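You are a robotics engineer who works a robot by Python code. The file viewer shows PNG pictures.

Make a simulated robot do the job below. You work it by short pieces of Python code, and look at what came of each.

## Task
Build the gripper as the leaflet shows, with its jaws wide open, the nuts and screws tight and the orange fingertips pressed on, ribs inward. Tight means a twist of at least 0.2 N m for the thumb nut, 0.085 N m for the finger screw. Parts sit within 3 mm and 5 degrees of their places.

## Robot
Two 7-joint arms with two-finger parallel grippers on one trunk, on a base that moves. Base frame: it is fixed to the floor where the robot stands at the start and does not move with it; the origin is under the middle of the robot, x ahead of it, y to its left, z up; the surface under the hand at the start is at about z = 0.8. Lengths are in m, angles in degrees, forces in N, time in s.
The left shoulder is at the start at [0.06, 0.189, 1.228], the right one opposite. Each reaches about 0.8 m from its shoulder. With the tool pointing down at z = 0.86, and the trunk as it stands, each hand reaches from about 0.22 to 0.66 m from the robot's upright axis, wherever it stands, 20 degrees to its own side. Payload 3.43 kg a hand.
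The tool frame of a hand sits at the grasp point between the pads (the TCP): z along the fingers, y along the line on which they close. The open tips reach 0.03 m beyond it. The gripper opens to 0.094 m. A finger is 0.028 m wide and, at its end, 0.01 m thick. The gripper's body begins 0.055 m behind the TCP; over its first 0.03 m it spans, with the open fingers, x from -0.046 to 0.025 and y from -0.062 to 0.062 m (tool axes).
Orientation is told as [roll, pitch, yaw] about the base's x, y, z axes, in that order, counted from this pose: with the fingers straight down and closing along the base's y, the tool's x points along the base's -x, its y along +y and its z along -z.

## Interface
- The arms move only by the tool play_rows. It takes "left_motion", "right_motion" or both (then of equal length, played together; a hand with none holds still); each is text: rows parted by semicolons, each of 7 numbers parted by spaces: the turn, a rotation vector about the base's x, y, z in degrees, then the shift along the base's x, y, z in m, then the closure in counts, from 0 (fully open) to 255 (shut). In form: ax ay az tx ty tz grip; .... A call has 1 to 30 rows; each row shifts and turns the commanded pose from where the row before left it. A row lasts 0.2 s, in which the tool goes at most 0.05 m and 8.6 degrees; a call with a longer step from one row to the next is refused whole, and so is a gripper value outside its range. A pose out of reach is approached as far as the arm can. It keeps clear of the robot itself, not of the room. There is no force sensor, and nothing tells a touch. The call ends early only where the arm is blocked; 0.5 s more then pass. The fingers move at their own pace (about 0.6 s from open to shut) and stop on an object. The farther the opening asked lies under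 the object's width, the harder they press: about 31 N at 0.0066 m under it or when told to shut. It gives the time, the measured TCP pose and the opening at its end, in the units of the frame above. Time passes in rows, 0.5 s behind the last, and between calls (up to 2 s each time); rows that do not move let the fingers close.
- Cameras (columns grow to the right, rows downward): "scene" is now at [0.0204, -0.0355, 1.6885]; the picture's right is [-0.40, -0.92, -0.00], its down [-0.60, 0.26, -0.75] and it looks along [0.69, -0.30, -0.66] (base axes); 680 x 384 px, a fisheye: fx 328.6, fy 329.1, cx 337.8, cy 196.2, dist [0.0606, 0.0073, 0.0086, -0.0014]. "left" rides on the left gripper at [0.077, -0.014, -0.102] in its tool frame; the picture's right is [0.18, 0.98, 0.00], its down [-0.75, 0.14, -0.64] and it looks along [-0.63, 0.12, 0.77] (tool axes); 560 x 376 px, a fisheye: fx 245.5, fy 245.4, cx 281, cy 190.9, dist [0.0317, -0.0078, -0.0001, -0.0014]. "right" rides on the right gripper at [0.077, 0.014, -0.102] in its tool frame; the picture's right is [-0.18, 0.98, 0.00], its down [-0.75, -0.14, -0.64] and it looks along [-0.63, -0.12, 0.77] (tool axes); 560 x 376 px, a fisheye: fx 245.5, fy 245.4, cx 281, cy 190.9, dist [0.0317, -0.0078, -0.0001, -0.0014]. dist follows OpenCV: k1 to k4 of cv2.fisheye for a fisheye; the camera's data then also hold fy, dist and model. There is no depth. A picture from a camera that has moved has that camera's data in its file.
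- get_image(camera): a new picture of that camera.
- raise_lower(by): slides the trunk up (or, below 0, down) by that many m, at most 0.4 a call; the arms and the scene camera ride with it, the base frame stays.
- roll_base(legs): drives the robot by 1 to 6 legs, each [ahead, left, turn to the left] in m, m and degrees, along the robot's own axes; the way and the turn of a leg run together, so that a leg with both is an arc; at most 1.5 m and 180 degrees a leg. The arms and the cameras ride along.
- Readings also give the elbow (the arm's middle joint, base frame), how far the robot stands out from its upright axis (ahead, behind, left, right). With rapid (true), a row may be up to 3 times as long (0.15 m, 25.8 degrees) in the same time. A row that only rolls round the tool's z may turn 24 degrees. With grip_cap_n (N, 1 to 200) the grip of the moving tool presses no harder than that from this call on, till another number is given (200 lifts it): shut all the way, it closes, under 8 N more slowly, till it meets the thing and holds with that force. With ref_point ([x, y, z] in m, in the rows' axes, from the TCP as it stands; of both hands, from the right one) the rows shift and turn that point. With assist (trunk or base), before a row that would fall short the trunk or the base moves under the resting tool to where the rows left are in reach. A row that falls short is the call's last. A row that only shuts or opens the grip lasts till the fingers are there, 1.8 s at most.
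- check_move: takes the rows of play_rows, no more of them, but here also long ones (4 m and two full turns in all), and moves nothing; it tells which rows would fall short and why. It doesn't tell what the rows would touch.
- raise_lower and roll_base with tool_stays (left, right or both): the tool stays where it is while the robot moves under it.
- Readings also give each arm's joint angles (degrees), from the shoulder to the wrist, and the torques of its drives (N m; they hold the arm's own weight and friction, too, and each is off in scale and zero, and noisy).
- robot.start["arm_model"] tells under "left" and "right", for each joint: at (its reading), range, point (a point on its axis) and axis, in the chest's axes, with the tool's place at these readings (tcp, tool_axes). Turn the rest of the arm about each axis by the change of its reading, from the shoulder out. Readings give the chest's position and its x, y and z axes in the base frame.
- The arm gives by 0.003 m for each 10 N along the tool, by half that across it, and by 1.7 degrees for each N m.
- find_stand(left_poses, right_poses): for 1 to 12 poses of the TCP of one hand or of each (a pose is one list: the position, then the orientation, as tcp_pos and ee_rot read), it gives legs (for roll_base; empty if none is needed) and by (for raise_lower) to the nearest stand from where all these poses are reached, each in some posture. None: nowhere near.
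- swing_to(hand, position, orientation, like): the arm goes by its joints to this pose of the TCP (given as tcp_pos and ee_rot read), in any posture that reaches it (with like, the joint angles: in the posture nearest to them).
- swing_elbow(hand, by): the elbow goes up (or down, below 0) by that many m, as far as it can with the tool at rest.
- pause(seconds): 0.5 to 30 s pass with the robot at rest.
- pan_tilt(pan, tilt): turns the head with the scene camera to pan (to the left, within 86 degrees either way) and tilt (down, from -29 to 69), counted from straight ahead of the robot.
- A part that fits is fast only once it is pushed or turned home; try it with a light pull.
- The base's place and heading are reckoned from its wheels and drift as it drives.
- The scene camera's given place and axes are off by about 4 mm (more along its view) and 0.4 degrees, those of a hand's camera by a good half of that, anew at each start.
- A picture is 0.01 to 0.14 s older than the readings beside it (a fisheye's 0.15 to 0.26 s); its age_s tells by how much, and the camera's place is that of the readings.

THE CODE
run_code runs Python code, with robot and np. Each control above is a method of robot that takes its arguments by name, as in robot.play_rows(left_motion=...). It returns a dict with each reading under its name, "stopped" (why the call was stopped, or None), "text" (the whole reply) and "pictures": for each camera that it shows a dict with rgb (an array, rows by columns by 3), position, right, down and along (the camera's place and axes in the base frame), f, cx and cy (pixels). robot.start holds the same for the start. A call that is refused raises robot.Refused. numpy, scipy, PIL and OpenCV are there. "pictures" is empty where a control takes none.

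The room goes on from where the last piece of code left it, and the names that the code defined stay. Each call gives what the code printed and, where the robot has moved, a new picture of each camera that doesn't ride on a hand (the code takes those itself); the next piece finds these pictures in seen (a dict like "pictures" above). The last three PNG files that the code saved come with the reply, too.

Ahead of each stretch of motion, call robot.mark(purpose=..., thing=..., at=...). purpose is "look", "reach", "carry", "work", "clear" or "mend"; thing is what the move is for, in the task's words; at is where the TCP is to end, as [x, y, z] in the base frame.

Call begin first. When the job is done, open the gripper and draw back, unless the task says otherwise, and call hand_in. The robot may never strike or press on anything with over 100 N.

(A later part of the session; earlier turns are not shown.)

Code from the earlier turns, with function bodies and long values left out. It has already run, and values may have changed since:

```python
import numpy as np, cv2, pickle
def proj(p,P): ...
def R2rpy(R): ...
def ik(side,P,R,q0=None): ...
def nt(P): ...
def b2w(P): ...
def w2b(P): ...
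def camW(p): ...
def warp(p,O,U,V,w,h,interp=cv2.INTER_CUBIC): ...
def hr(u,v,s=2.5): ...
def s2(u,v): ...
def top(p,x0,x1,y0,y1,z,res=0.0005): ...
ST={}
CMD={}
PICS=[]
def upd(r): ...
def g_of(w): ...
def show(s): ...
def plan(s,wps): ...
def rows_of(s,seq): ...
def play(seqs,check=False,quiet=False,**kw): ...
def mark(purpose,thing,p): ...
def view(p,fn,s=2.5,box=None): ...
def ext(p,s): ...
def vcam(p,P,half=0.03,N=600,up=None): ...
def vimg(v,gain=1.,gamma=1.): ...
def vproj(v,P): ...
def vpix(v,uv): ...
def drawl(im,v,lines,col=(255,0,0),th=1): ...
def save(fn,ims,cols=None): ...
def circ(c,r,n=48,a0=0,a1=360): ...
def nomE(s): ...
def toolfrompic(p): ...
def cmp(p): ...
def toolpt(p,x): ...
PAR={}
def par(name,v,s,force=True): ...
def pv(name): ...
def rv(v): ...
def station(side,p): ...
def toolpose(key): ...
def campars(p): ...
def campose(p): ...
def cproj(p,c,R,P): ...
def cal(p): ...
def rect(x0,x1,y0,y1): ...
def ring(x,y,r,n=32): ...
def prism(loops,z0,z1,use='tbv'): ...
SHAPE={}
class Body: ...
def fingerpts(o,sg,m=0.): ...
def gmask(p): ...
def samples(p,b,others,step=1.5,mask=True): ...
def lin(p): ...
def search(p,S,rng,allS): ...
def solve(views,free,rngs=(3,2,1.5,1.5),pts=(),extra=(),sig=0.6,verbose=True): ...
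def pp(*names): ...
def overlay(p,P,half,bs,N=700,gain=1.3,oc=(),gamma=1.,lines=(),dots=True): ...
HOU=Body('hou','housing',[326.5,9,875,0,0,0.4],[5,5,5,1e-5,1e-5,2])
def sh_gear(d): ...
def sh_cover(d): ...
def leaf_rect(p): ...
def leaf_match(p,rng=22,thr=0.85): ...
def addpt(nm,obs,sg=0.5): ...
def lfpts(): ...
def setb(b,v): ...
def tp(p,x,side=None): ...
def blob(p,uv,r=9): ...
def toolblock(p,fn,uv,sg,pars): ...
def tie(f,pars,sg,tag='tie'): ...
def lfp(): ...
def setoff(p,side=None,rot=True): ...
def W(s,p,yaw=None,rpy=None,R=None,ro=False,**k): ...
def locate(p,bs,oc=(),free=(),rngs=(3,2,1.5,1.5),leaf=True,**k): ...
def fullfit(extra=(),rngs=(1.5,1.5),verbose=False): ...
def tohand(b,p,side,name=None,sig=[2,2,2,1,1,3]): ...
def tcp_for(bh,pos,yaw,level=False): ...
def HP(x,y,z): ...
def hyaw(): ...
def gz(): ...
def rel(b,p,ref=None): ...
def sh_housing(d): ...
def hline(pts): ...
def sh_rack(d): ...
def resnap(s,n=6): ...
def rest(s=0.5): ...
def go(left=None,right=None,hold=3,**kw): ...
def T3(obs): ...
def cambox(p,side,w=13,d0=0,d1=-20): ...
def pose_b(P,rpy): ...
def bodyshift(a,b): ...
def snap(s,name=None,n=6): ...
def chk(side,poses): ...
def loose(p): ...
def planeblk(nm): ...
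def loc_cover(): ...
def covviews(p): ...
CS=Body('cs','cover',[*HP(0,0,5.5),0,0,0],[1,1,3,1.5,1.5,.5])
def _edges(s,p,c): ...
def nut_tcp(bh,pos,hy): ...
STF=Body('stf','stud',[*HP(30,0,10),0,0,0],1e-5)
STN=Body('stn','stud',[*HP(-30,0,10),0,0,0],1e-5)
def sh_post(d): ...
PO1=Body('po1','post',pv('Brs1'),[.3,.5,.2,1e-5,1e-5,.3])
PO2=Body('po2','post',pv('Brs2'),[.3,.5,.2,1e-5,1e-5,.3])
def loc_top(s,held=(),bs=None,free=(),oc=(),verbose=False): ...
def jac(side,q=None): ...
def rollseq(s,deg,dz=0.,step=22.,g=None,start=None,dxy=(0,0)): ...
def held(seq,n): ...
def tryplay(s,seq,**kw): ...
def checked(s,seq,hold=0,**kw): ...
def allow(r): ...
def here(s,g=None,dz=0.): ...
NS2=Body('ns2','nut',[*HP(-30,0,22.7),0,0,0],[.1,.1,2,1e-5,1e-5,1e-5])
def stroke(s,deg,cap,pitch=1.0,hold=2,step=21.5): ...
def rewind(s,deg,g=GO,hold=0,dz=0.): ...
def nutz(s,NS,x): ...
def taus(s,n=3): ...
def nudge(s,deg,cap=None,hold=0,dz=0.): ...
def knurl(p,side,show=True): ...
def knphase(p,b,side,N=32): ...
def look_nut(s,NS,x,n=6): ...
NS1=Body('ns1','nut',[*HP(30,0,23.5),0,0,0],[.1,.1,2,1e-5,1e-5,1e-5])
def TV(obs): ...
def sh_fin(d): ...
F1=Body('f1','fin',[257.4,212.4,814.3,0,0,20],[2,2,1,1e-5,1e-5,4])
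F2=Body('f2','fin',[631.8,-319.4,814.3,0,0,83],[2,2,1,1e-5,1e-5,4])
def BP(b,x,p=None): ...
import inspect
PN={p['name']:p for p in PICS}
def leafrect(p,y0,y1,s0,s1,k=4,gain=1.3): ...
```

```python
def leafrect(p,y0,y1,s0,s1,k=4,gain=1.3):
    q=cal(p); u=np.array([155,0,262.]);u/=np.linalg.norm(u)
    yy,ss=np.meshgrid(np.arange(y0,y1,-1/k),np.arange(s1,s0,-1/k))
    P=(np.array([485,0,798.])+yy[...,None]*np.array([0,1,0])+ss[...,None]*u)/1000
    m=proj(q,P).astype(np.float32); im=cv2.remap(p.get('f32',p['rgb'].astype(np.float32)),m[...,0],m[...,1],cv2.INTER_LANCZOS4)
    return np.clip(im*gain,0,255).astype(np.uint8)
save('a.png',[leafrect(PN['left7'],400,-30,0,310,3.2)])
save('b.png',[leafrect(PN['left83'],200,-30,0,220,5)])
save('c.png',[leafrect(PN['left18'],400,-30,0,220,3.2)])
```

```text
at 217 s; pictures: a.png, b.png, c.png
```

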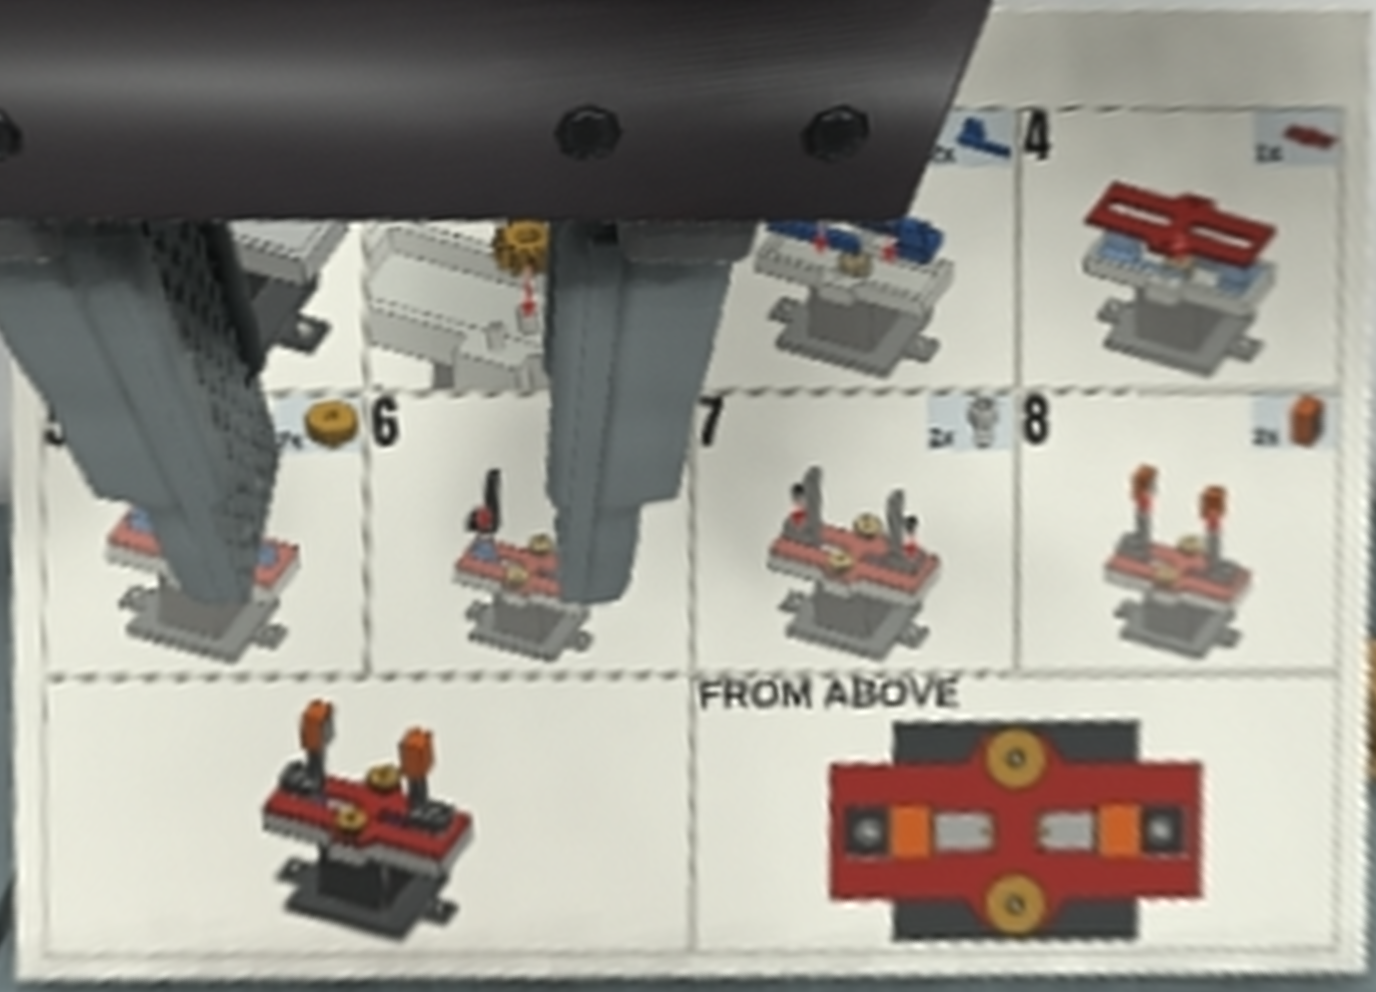

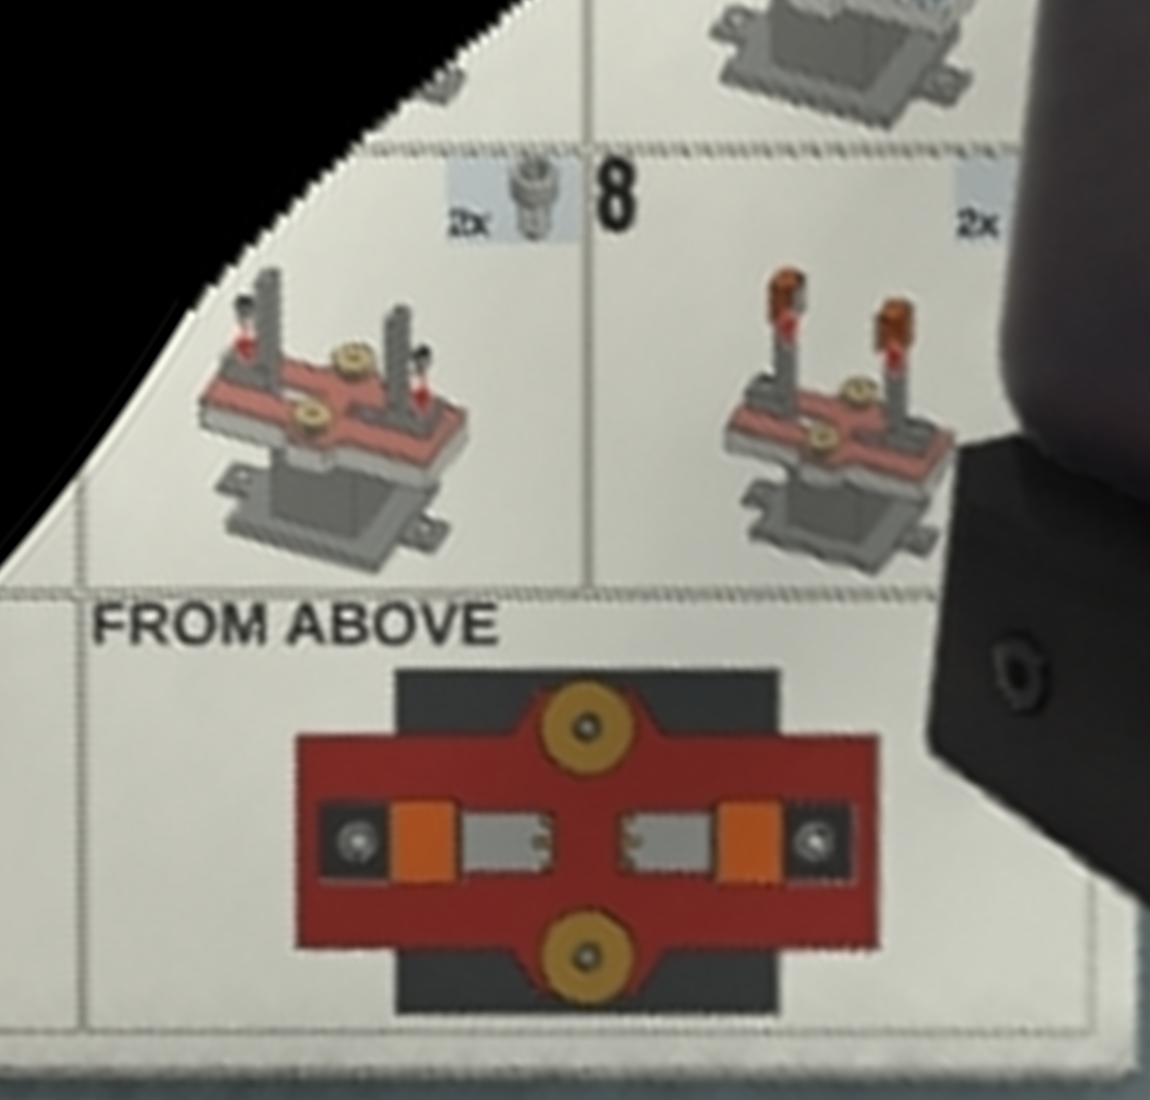

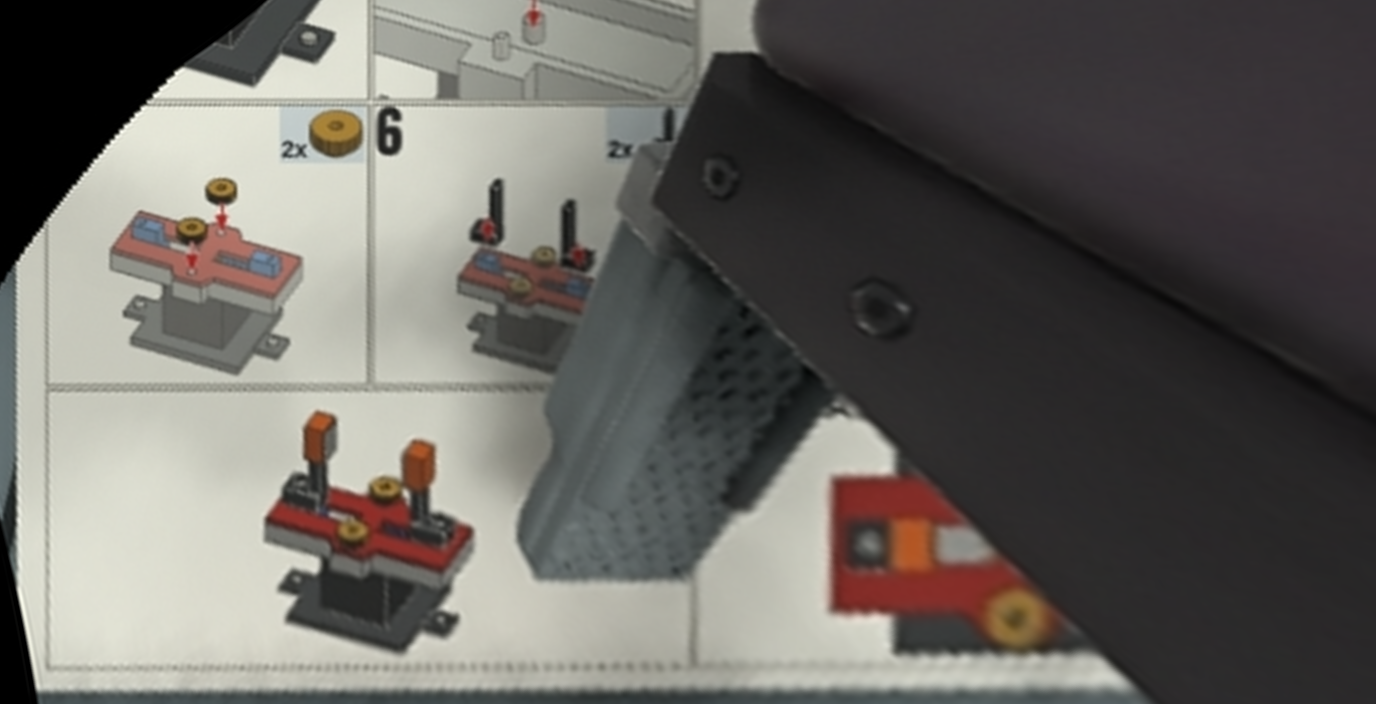

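```python
def tst(side,wps,dz):
    w=[W(side,np.array(P)-[0,0,dz],y,n=n) for P,y,n in wps]
    seq=plan(side,w); r=robot.check_move(**{side+'_motion':'; '.join(rows_of(side,seq[:30]))})
    return r['text'][:260].replace('\n',' ')
for dz in(0,50,80):
    print('dz',dz)
    print(' L fin1',tst('left',[((300,12,914+dz),-61,1),((295,110,955),-20,4),((270,205,935),8,3),((254.2,223,915),17,2),((254.2,223,875),17,2),((254.2,223,915),17,2),((290,160,975),10,3),((330,-31,990),0,4),((330,-31,960),0,2)],dz))
    print(' L tip1',tst('left',[((330,-31,1000),0,4),((300,200,960),-20,4),((258,304,880),-45,4),((258,304,835),-45,2),((280,250,950),-20,3),((330,56,1010),0,4),((330,56,975),0,2)],dz))
    print(' R fin2',tst('right',[((621,-319.5,915),-92.2,2),((621,-319.5,875),-92.2,2),((600,-300,990),-80,3),((330,56,990),0,10),((330,56,960),0,2),((569,-198,960),-90,8),((569,-198,920),-90,2)],dz))
    print(' R key',tst('right',[((569,-198,1060),-90,3),((330,-48,1060),0,8),((330,72,1060),0,3),((330,72,1020),0,2)],dz))
```

```text
dz 0
 L fin1 left hand would fall short: row 6, 7, 8, 9, 10, 11, 12, 13, 14, 15, 16, 17, 18, 19 (row 6: the arm would meet the robot's body; short by 0.028 m and 8.0 degrees; another posture of the arm reaches the last pose; with assist the robot looks for a place from whi
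 L tip1 left hand would fall short: row 18, 19, 20, 21, 22, 23 (row 18: the arm would meet the robot's body; short by 0.023 m and 2.0 degrees; another posture of the arm reaches the last pose; with assist the robot looks for a place from which the rows are in reach)
 R fin2 right hand would fall short: row 13, 14, 15, 16, 17, 18, 19, 20, 21, 22 (row 13: the arm would meet the other arm; short by 0.011 m and 1.0 degrees; another posture of the arm reaches the last pose; with assist the robot looks for a place from which the rows a
 R key right hand would fall short: row 9, 10, 11, 12, 13, 14, 15, 16 (row 9: the arm would meet the other arm; short by 0.023 m and 7.0 degrees; no clear posture reaches the last pose from here; it does with the base 0.0 m ahead and 0.2 to the left; with assist the 
dz 50
 L fin1 left hand would fall short: row 7, 8, 11, 16, 17, 18, 19, 20, 21, 22, 23 (row 7: the arm would meet the robot's body; short by 0.004 m and 1.0 degrees; another posture of the arm reaches the last pose; with assist the robot looks for a place from which the row
 L tip1 left hand would fall short: row 18, 19, 20, 21, 22, 23 (row 18: the arm would meet the robot's body; short by 0.023 m and 2.0 degrees; another posture of the arm reaches the last pose; with assist the robot looks for a place from which the rows are in reach)
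 R fin2 right hand would fall short: row 13, 14, 15, 16, 17, 18, 19, 20, 21, 22 (row 13: the arm would meet the other arm; short by 0.004 m and 0.0 degrees; another posture of the arm reaches the last pose; with assist the robot looks for a place from which the rows a
 R key right hand would fall short: row 9, 10, 11, 12, 13, 14, 15, 16 (row 9: the arm would meet the other arm; short by 0.025 m and 8.0 degrees; no clear posture reaches the last pose from here; it does with the base 0.0 m ahead and 0.2 to the left; with assist the 
dz 80
 L fin1 every row is in reach
 L tip1 every row is in reach
 R fin2 right hand would fall short: row 14, 15, 16, 17, 18, 19, 20, 21, 22 (row 14: the arm would meet the other arm; short by 0.023 m and 3.0 degrees; another posture of the arm reaches the last pose; with assist the robot looks for a place from which the rows are i
 R key right hand would fall short: row 9, 10, 11, 12, 13, 14, 15, 16 (row 9: the arm would meet the other arm; short by 0.025 m and 8.0 degrees; no clear posture reaches the last pose from here; it does with the base 0.071 m ahead and -0.071 to the left and the trun
at 217 s; pictures: scene
```

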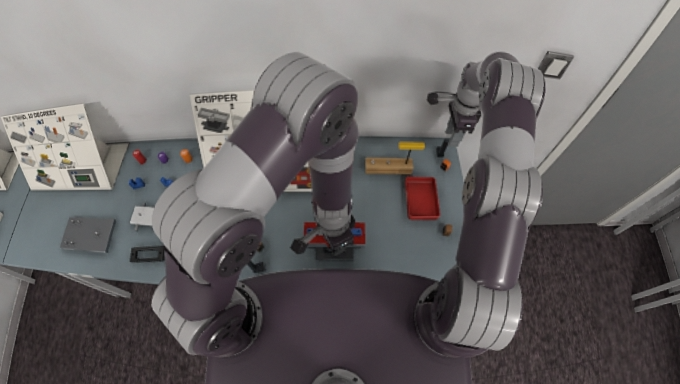

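```python
dz=80
print(' R fin2',tst('right',[((621,-319.5,915),-92.2,2),((621,-319.5,872),-92.2,2),((635,-325,872),-92.2,2)],dz))
print(' R tip2',tst('right',[((572,-322,900),-45,8),((572,-322,830),-45,2),((582,-325,825),-45,2)],dz))
print(' R screws',tst('right',[((569,-98,900),-90,8),((569,-98,860),-90,2),((569,-143,860),-90,2)],dz))
ims=[]
for n in['right26','right28','right29','right67','right10','right15']:
    p=PN[n]
    for P,h in(((569,-120,835),35),((569,-198,870),70)):
        ims.append(vimg(vcam(cal(p),np.array(P)/1000,h/1000,400),1.3))
save('a.png',ims,4)
```

```text
R fin2 right hand would fall short: row 6 (row 6: joint 6 at its end (1 is at the shoulder); short by 0.007 m and 0.0 degrees; the last pose is in reach with the trunk moved by -0.05 m; with assist the robot looks for a place from which the rows are in reach)
 R tip2 every row is in reach
 R screws every row is in reach
at 217 s; pictures: scene, a.png
```

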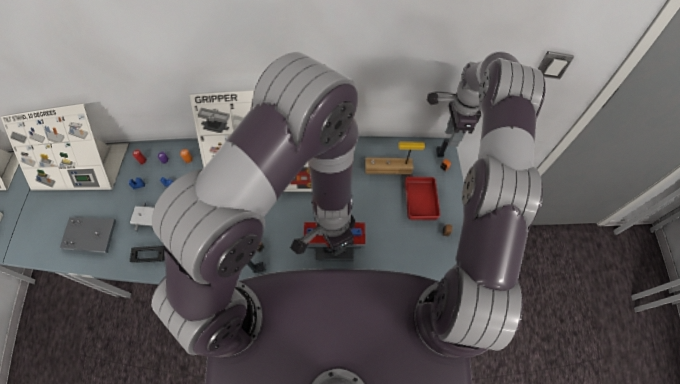

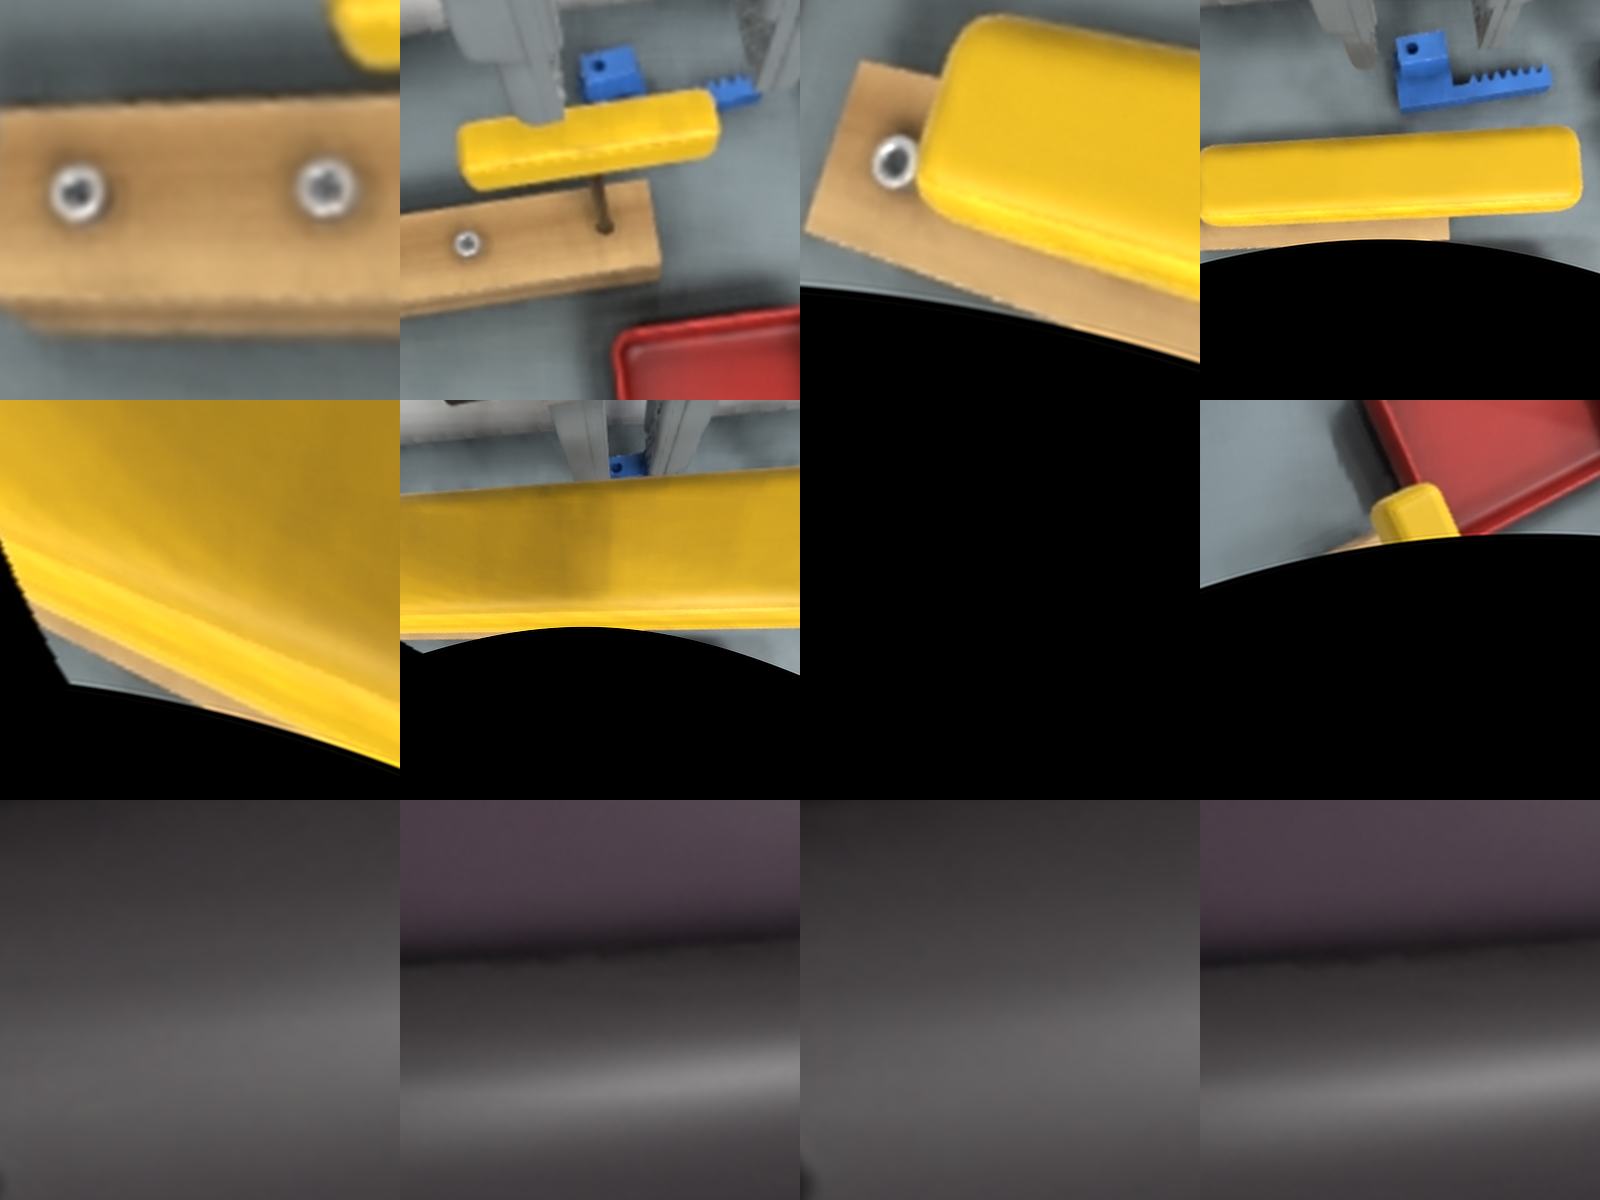

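```python
print(pv('Dfin'))
p=PN['right84']; loose(p)
locate(p,[F2],[],free=[],leaf=False,rngs=(3,2,1.5)); setoff(p)
B2=BP(F2,[0,11,61.2]); print(B2,pv('B'+F2.name))
mark('reach','black finger',B2/1000)
wp=[W('right',B2+[-2,0,42],-92.2,n=2),W('right',B2,-92.2,n=3,g=g_of(0.024))]
c=go(right=wp,check=True)
if 'every row' in c['text']:
    r=go(right=wp,hold=3)
    p=snap('right'); loose(p); locate(p,[F2],[],leaf=False); setoff(p)
    save('a.png',[overlay(p,BP(F2,[0,5,20]),50,[F2],800,gain=2,gamma=.8)])
    print(tohand(F2,p,'right',name='tmp') and pv('Btmp'))
```

```text
[10.2448 15.3172 15.1573 15.5837  3.335   7.6248  6.582  15.2404 63.808 ]
right84/f2 n=169 med=0.22
right true [ 599.44 -318.51  947.86] [ -0.04  -0.15 -89.88] true-cmd [-0.03  1.22 -2.27] [-0.15  0.04  0.12]
[ 621.2604 -319.457   875.0648] [ 632.2524 -319.8774  813.8648    0.        0.       87.8094]
every row is in reach
right: p=[ 0.6188 -0.319   0.8765] rpy=[ -0.2  -0.3 -92.1] open=0.0239 | meas-cmd mm=[-2.54  1.7  -0.84] deg=[-0.29  0.21  0.1 ]
   q=[13.9 81.  -6.6 58.  -0.5 47.6 78.9] tau=[ -0.35 -16.81  -9.4   -4.67  -0.01   0.1    0.14] chest=[ 0.0335 -0.0029  1.2053] t=219.8
right85/f2 n=208 med=0.21
right true [ 620.09 -319.34  875.44] [ -0.17  -0.32 -91.99] true-cmd [-1.2   1.34 -1.9 ] [-0.32  0.18  0.21]
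[ -0.2337  12.3561 -61.538    0.1721   0.3241 179.7989]
at 220 s; pictures: scene, a.png
```

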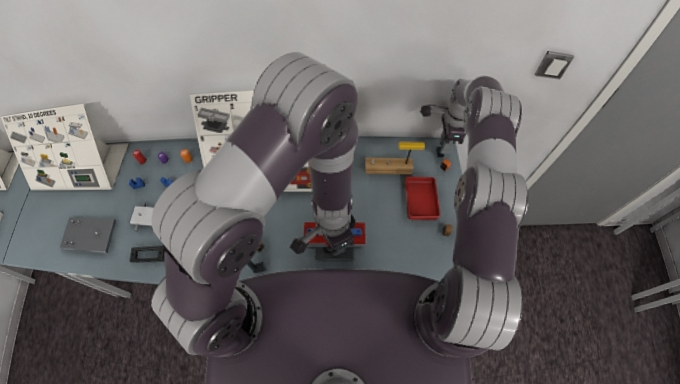

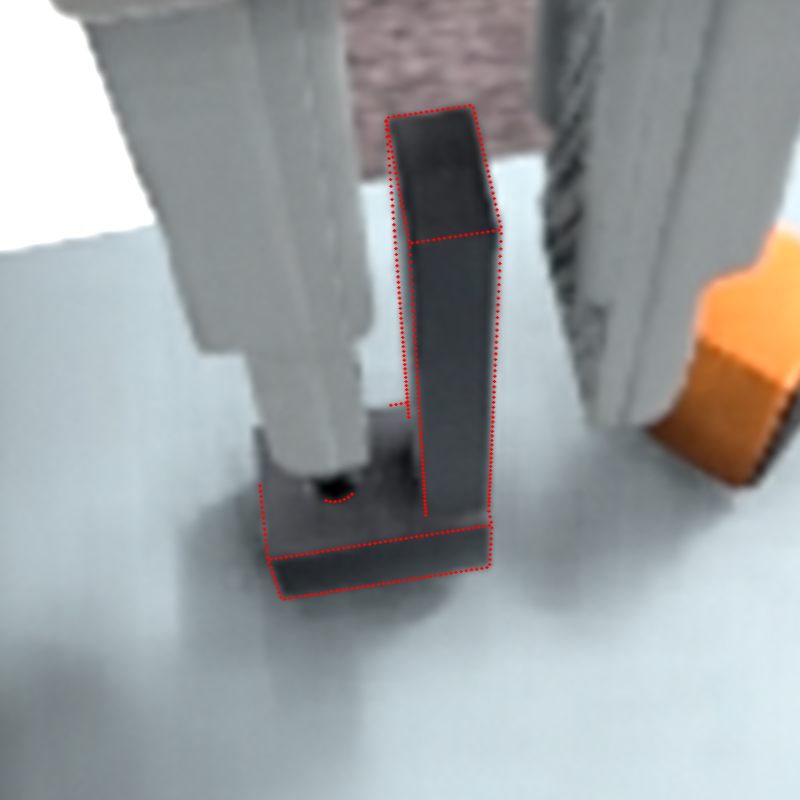

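```python
r=go(right=[W('right',B2+[0.2,0,0],-92.2,n=1,g=g_of(0.024))],hold=0,quiet=True,grip_cap_n=22)
r=go(right=[dict(g=255,n=1)],hold=2)
p=snap('right'); loose(p); locate(p,[F2],[],leaf=False); setoff(p)
F2H=tohand(F2,p,'right'); print(pv('B'+F2H.name))
save('a.png',[overlay(p,BP(F2,[0,5,20]),50,[F2],800,gain=2,gamma=.8)])
pF2grasp=p
if 0.004<ST['right']['o']<0.009:
    mark('carry','black finger',(B2+[0,0,80])/1000)
    r=robot.raise_lower(by=0.08); upd(r); print(r['text'])
```

```text
right: p=[ 0.6213 -0.3186  0.8744] rpy=[ -0.2  -0.4 -92.1] open=0.0082 | meas-cmd mm=[-1.31  2.16 -2.56] deg=[-0.39  0.21  0.1 ]
   q=[13.9 81.4 -6.7 57.2 -0.6 48.2 79. ] tau=[ -0.17 -16.51  -9.87  -5.11  -0.01   0.16   0.13] chest=[ 0.0335 -0.0029  1.2053] t=222.8
right86/f2 n=93 med=0.23
right true [ 621.73 -318.42  875.15] [ -0.24  -0.39 -92.12] true-cmd [-0.93  2.37 -1.81] [-0.38  0.26  0.08]
[  0.6496  10.8326 -61.246    0.2442   0.3916 179.9295]
time: 224.4
left_tcp_pos: [0.4335, -0.2235, 0.9938]
left_ee_rot: [0.0, 0.2, -112.4]
left_opening: 0.0346
left_joint angles: [-40.5, 32.9, 25.7, 121.5, 43.5, -0.2, -64.8]
left_joint torques: [-0.37, -10.93, -7.0, -0.36, 0.08, 0.1, 0.0]
left_elbow: [0.4316, -0.1864, 1.4671]
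right_tcp_pos: [0.3791, -0.6806, 0.9546]
right_ee_rot: [-0.4, -0.4, -143.1]
right_opening: 0.0082
right_joint angles: [14.0, 82.9, -10.0, 59.1, -0.6, 48.1, 79.0]
right_joint torques: [-0.23, -17.3, -9.56, -4.61, 0.01, 0.05, 0.13]
right_elbow: [0.2835, -0.4745, 1.3176]
trunk travel left (down, up): [-0.858, 0.132]
robot x, y, heading: [0.257, -0.0218, -50.8]
stands out: [0.639, 0.258, 0.28, 0.369]
chest position: [0.2557, -0.0257, 1.2833]
chest axes: [[0.6343, -0.7731, -0.0023], [0.7731, 0.6343, 0.0012], [0.0005, -0.0025, 1.0]]
head pan, tilt: [0.0, 62.0]
at 224 s; pictures: scene, a.png
```

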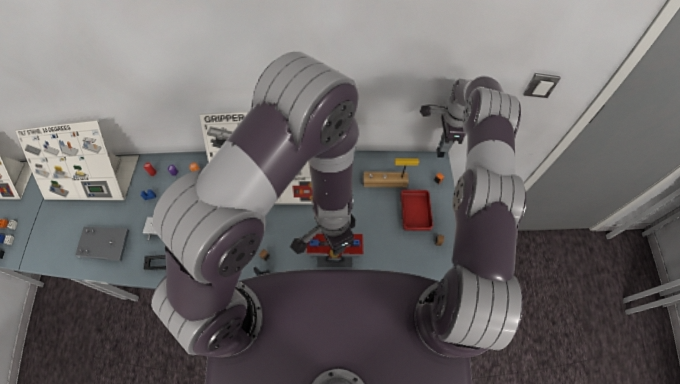

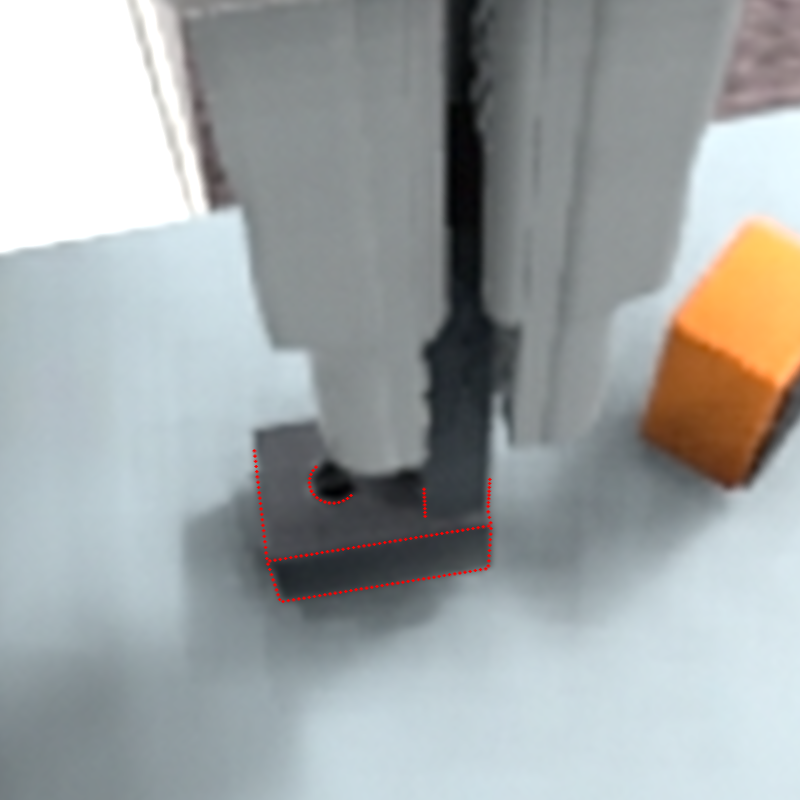

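```python
for s in('left','right'): CMD[s]['p']=CMD[s]['p']+[0,0,0.080]; show(s)
B1=BP(F1,[0,11,61.2]); print(B1)
tp2,R2_=tcp_for(F2H,BP(PO2,[0,0,0])*[1,1,0]+[0,0,894+8+15.5],180+hyaw()); print(tp2,R2rpy(R2_),BP(PO2,[0,0,0]),pv('Dpost'))
wl=[W('left',(290,110,975),-25,n=5),W('left',(262,208,932),10,n=5),W('left',B1+[0,0,36],17.2,n=2),W('left',B1,17.2,n=3,g=g_of(0.024))]
wr=[W('right',(520,-305,978),-72,n=4),W('right',(385,-150,1002),-35,n=6),W('right',tp2+[4,-25,18],-4,n=6),W('right',tp2+[0,0,6],0,n=2),W('right',tp2,0,n=2)]
c=go(left=wl,right=wr,check=True)
```

```text
left: p=[0.3004 0.0117 0.9938] rpy=[  0.    0.2 -61.4] open=0.0346 | meas-cmd mm=[ 0.    1.24 -1.18] deg=[0.18 0.09 0.6 ]
   q=[-40.5  32.9  25.7 121.5  43.5  -0.2 -64.8] tau=[ -0.37 -10.93  -7.    -0.36   0.08   0.1    0.  ] chest=[ 0.0348 -0.002   1.2833] t=224.4
right: p=[ 0.6214 -0.3182  0.9546] rpy=[ -0.4  -0.4 -92.1] open=0.0082 | meas-cmd mm=[-1.22  2.59 -2.36] deg=[-0.38  0.41  0.1 ]
   q=[ 14.   82.9 -10.   59.1  -0.6  48.1  79. ] tau=[ -0.23 -17.3   -9.56  -4.61   0.01   0.05   0.13] chest=[ 0.0348 -0.002   1.2833] t=224.4
[254.2277 223.0219 874.9601]
[329.2529  56.519  978.746 ] [0.     0.     0.0337] [329.8962  67.352  875.4482] [0.]
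every row is in reach
at 224 s; pictures: scene
```

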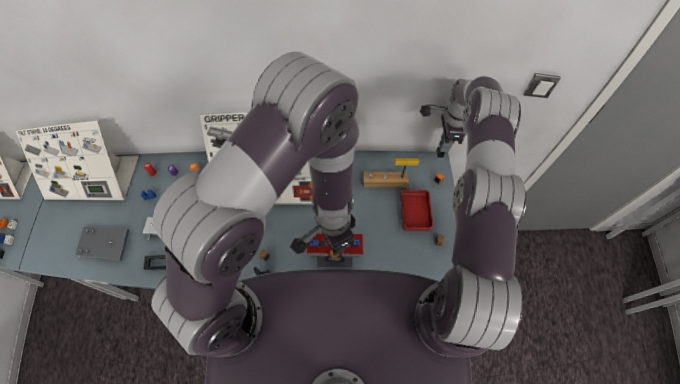

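```python
mark('carry','black finger',tp2/1000)
r=go(left=wl,right=wr,hold=3)
pr=snap('right'); pl=snap('left')
view(pr,'b.png'); view(pl,'c.png')
loose(pr)
PAR['B'+F2H.name]['s'][:]=[.7,.15,.3,.15,.4,.2]; PAR['B'+F2H.name]['m'][:]=pv('B'+F2H.name)
locate(pr,[HOU,CS,PO1,PO2,NS1,NS2,F2H],[STF,STN],free=['B'+F2H.name],rngs=(3,2,1.5,1.2)); setoff(pr)
print(pv('B'+F2H.name),rel(F2H,pr),rel(PO2,pr))
save('a.png',[overlay(pr,HP(0,55,20),40,[F2H,PO2,CS,HOU],800,gain=2,gamma=.8),overlay(pr,HP(0,55,20),40,[],800,gain=2,gamma=.8)])
```

```text
left: p=[0.2554 0.2234 0.8712] rpy=[-0.1  0.4 17.8] open=0.0244 | meas-cmd mm=[ 0.71  1.42 -2.96] deg=[-0.22  0.35  0.6 ]
   q=[ 11.5  20.6  86.4  86.3  -0.4 -13.    6.2] tau=[-0.22 -7.15 -5.24  0.74 -0.02  0.11  0.03] chest=[ 0.0317 -0.0003  1.2812] t=230.3
right: p=[0.3288 0.0555 0.9801] rpy=[-0.2 -0.4 -0.1] open=0.0082 | meas-cmd mm=[-1.35  1.39 -0.46] deg=[-0.2 -0.4 -0.1]
   q=[-45.9  48.4   6.7 117.4  -4.2   7.3  50.6] tau=[ -0.18 -11.74  -6.22  -2.03  -0.05   0.14   0.17] chest=[ 0.0317 -0.0003  1.2812] t=230.3
right87/hou n=218 med=0.33 | right87/cs n=507 med=0.21 | right87/po1 n=77 med=0.36 | right87/po2 n=6 med=0.13 | right87/ns1 n=21 med=0.32 | right87/ns2 n=84 med=0.21 | right87/f2H n=85 med=0.29
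right true [327.77  57.63 980.87] [-0.17 -0.47  0.01] true-cmd [-2.42  3.49  0.31] [-0.17 -0.47  0.01]
[  0.6789  10.8332 -61.2552   0.2271   0.3717 179.941 ] [ -1.0262  56.0946  43.8084   0.056   -0.1015 179.9837] [  -0.0824   55.1661   -0.3355    0.        0.     -179.8812]
at 230 s; pictures: scene, b.png, c.png, a.png
```

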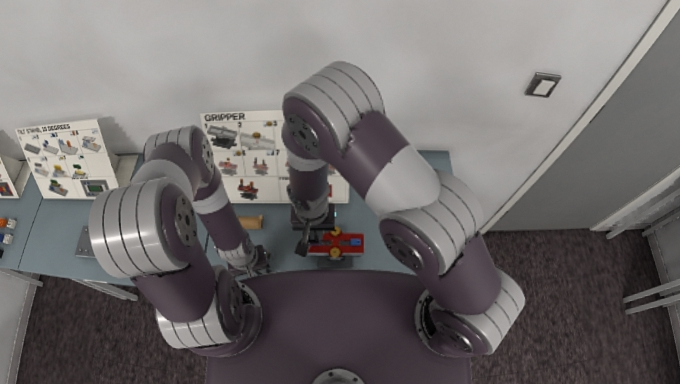

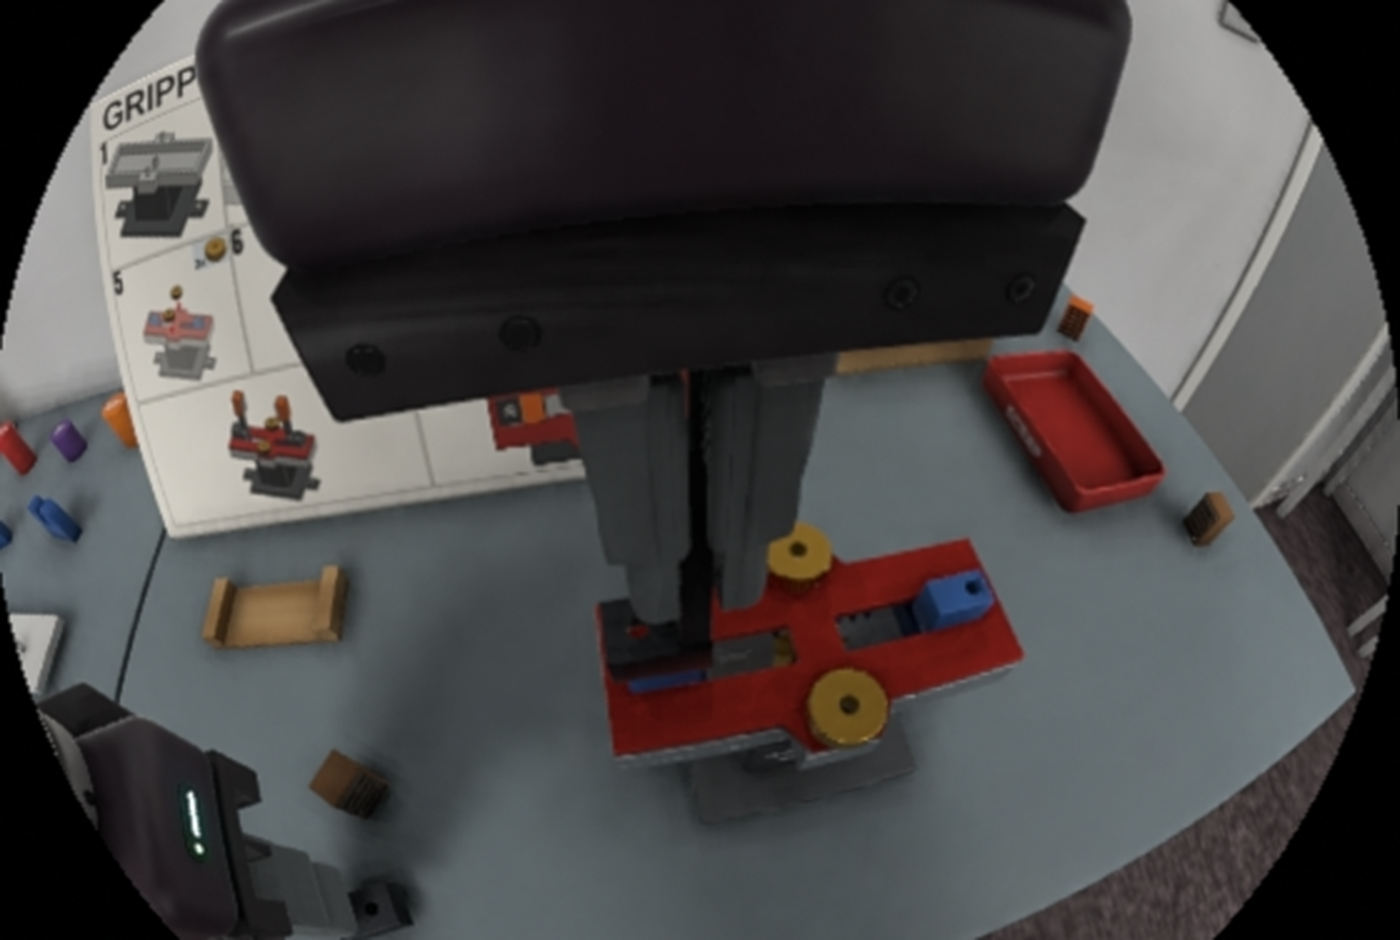

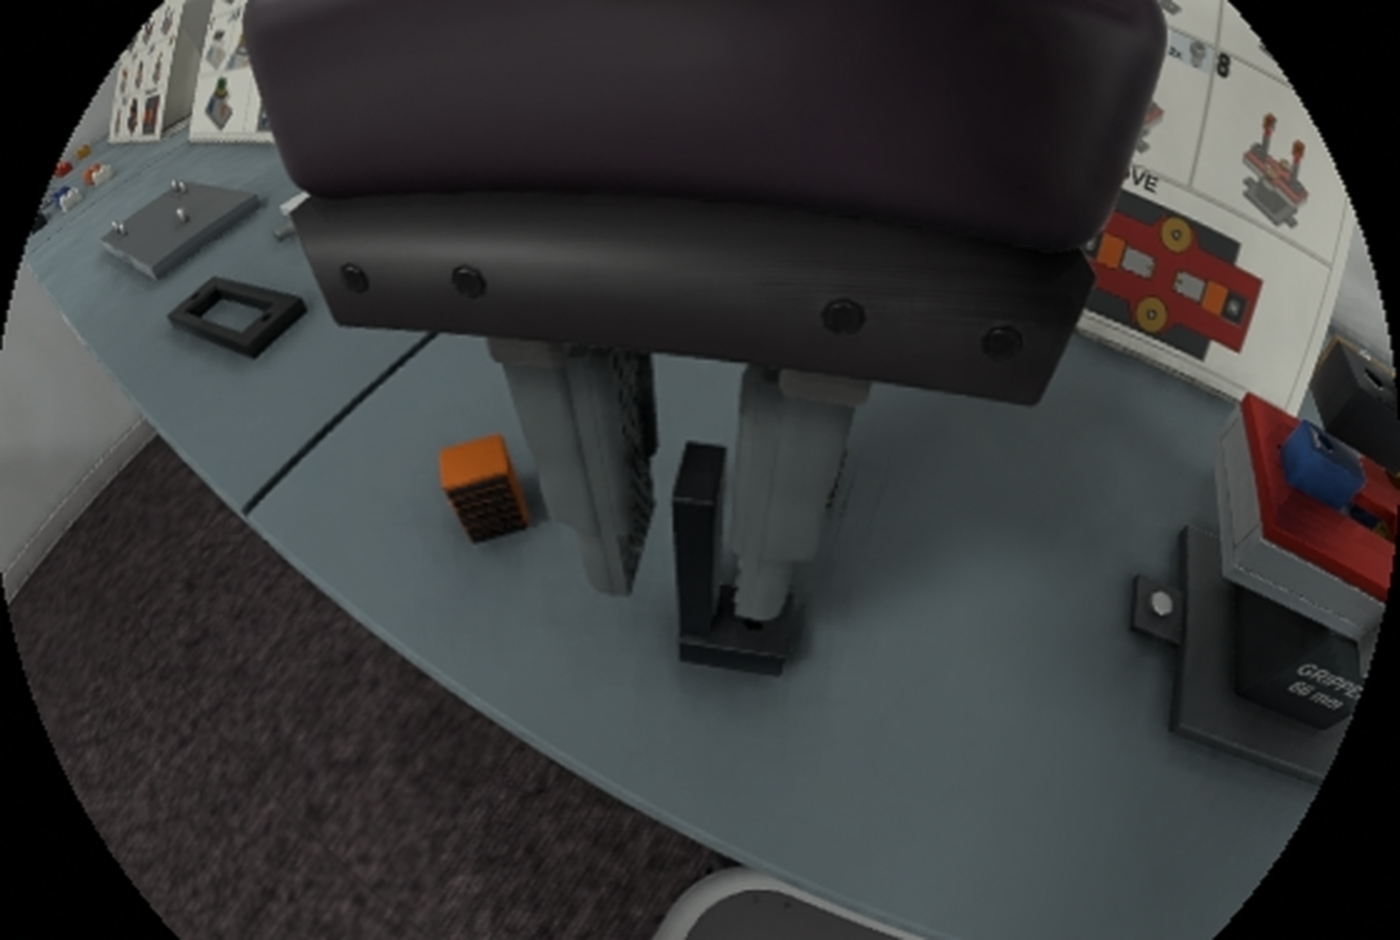

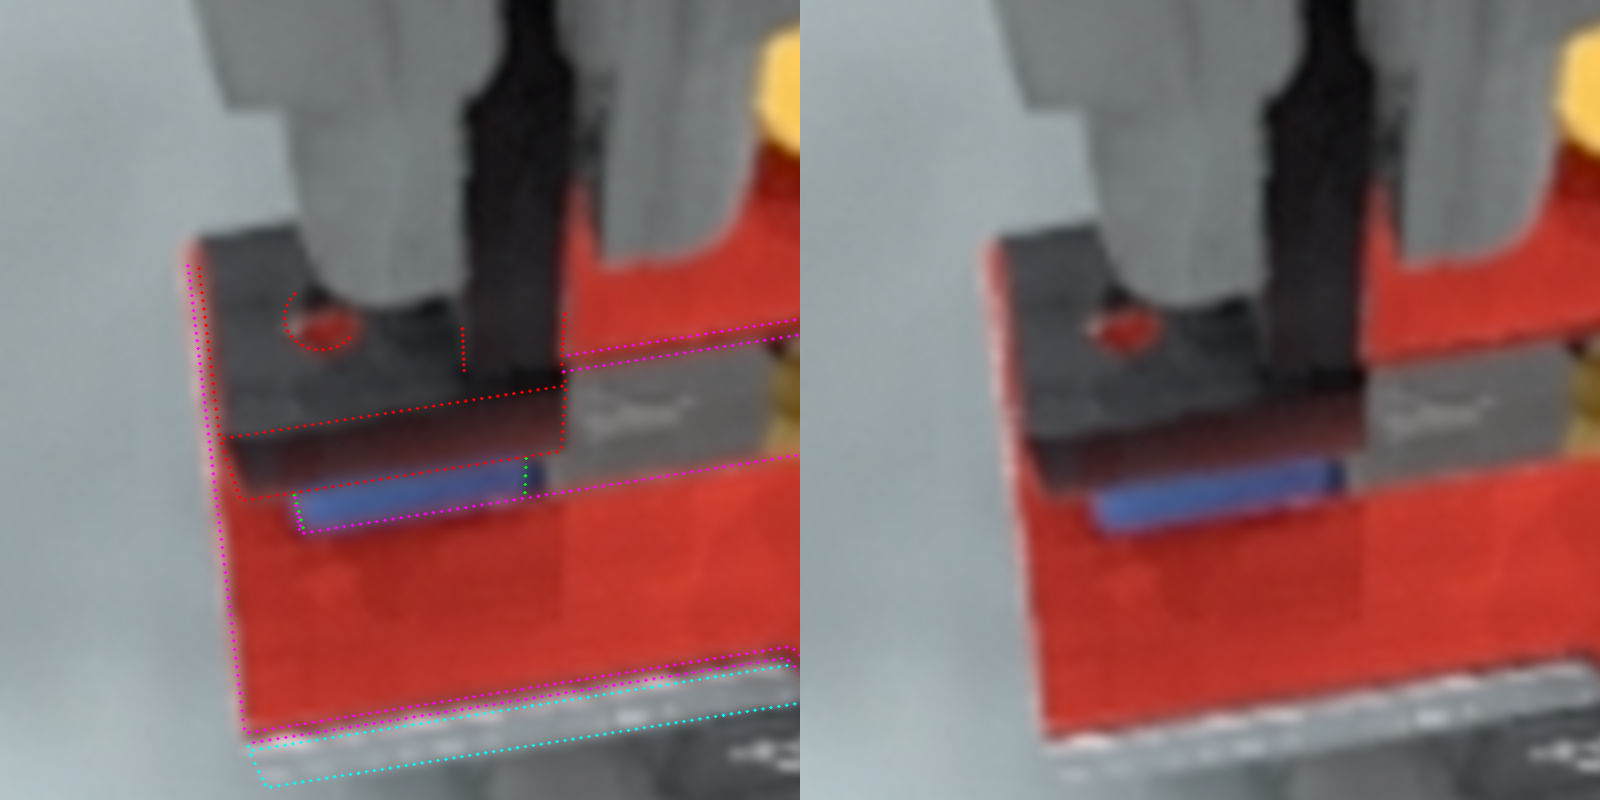

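```python
loose(pl)
locate(pl,[HOU,CS,PO2,F1,STF],[STN,F2H,NS1,NS2],rngs=(4,3,2,1.5)); setoff(pl)
print('F1 in hand',tohand(F1,pl,'left',name='tmp') and pv('Btmp'))
print(station('right',pl),station('right',pr))
print('rel in left pic',rel(F2H,pl))
save('a.png',[overlay(pl,HP(0,55,20),40,[F2H,PO2,CS,HOU],800,gain=2,gamma=.8),overlay(pl,BP(F1,[0,5,20]),50,[F1],800,gain=2,gamma=.8)])
```

```text
left88/hou n=158 med=0.30 | left88/cs n=194 med=0.53 | left88/po2 n=94 med=0.39 | left88/f1 n=234 med=0.27 | left88/pts n=8 med=0.05
left true [254.1  225.17 873.13] [-0.09  0.37 17.73] true-cmd [-0.63  3.15 -1.03] [-0.2   0.32  0.53]
F1 in hand [ -0.2563 -12.9909 -59.3969   0.0919  -0.3659  -0.5586]
Tr230.3 Tr230.3
rel in left pic [ -1.0262  56.0946  43.8084   0.056   -0.1015 179.9837]
at 230 s; pictures: a.png
```

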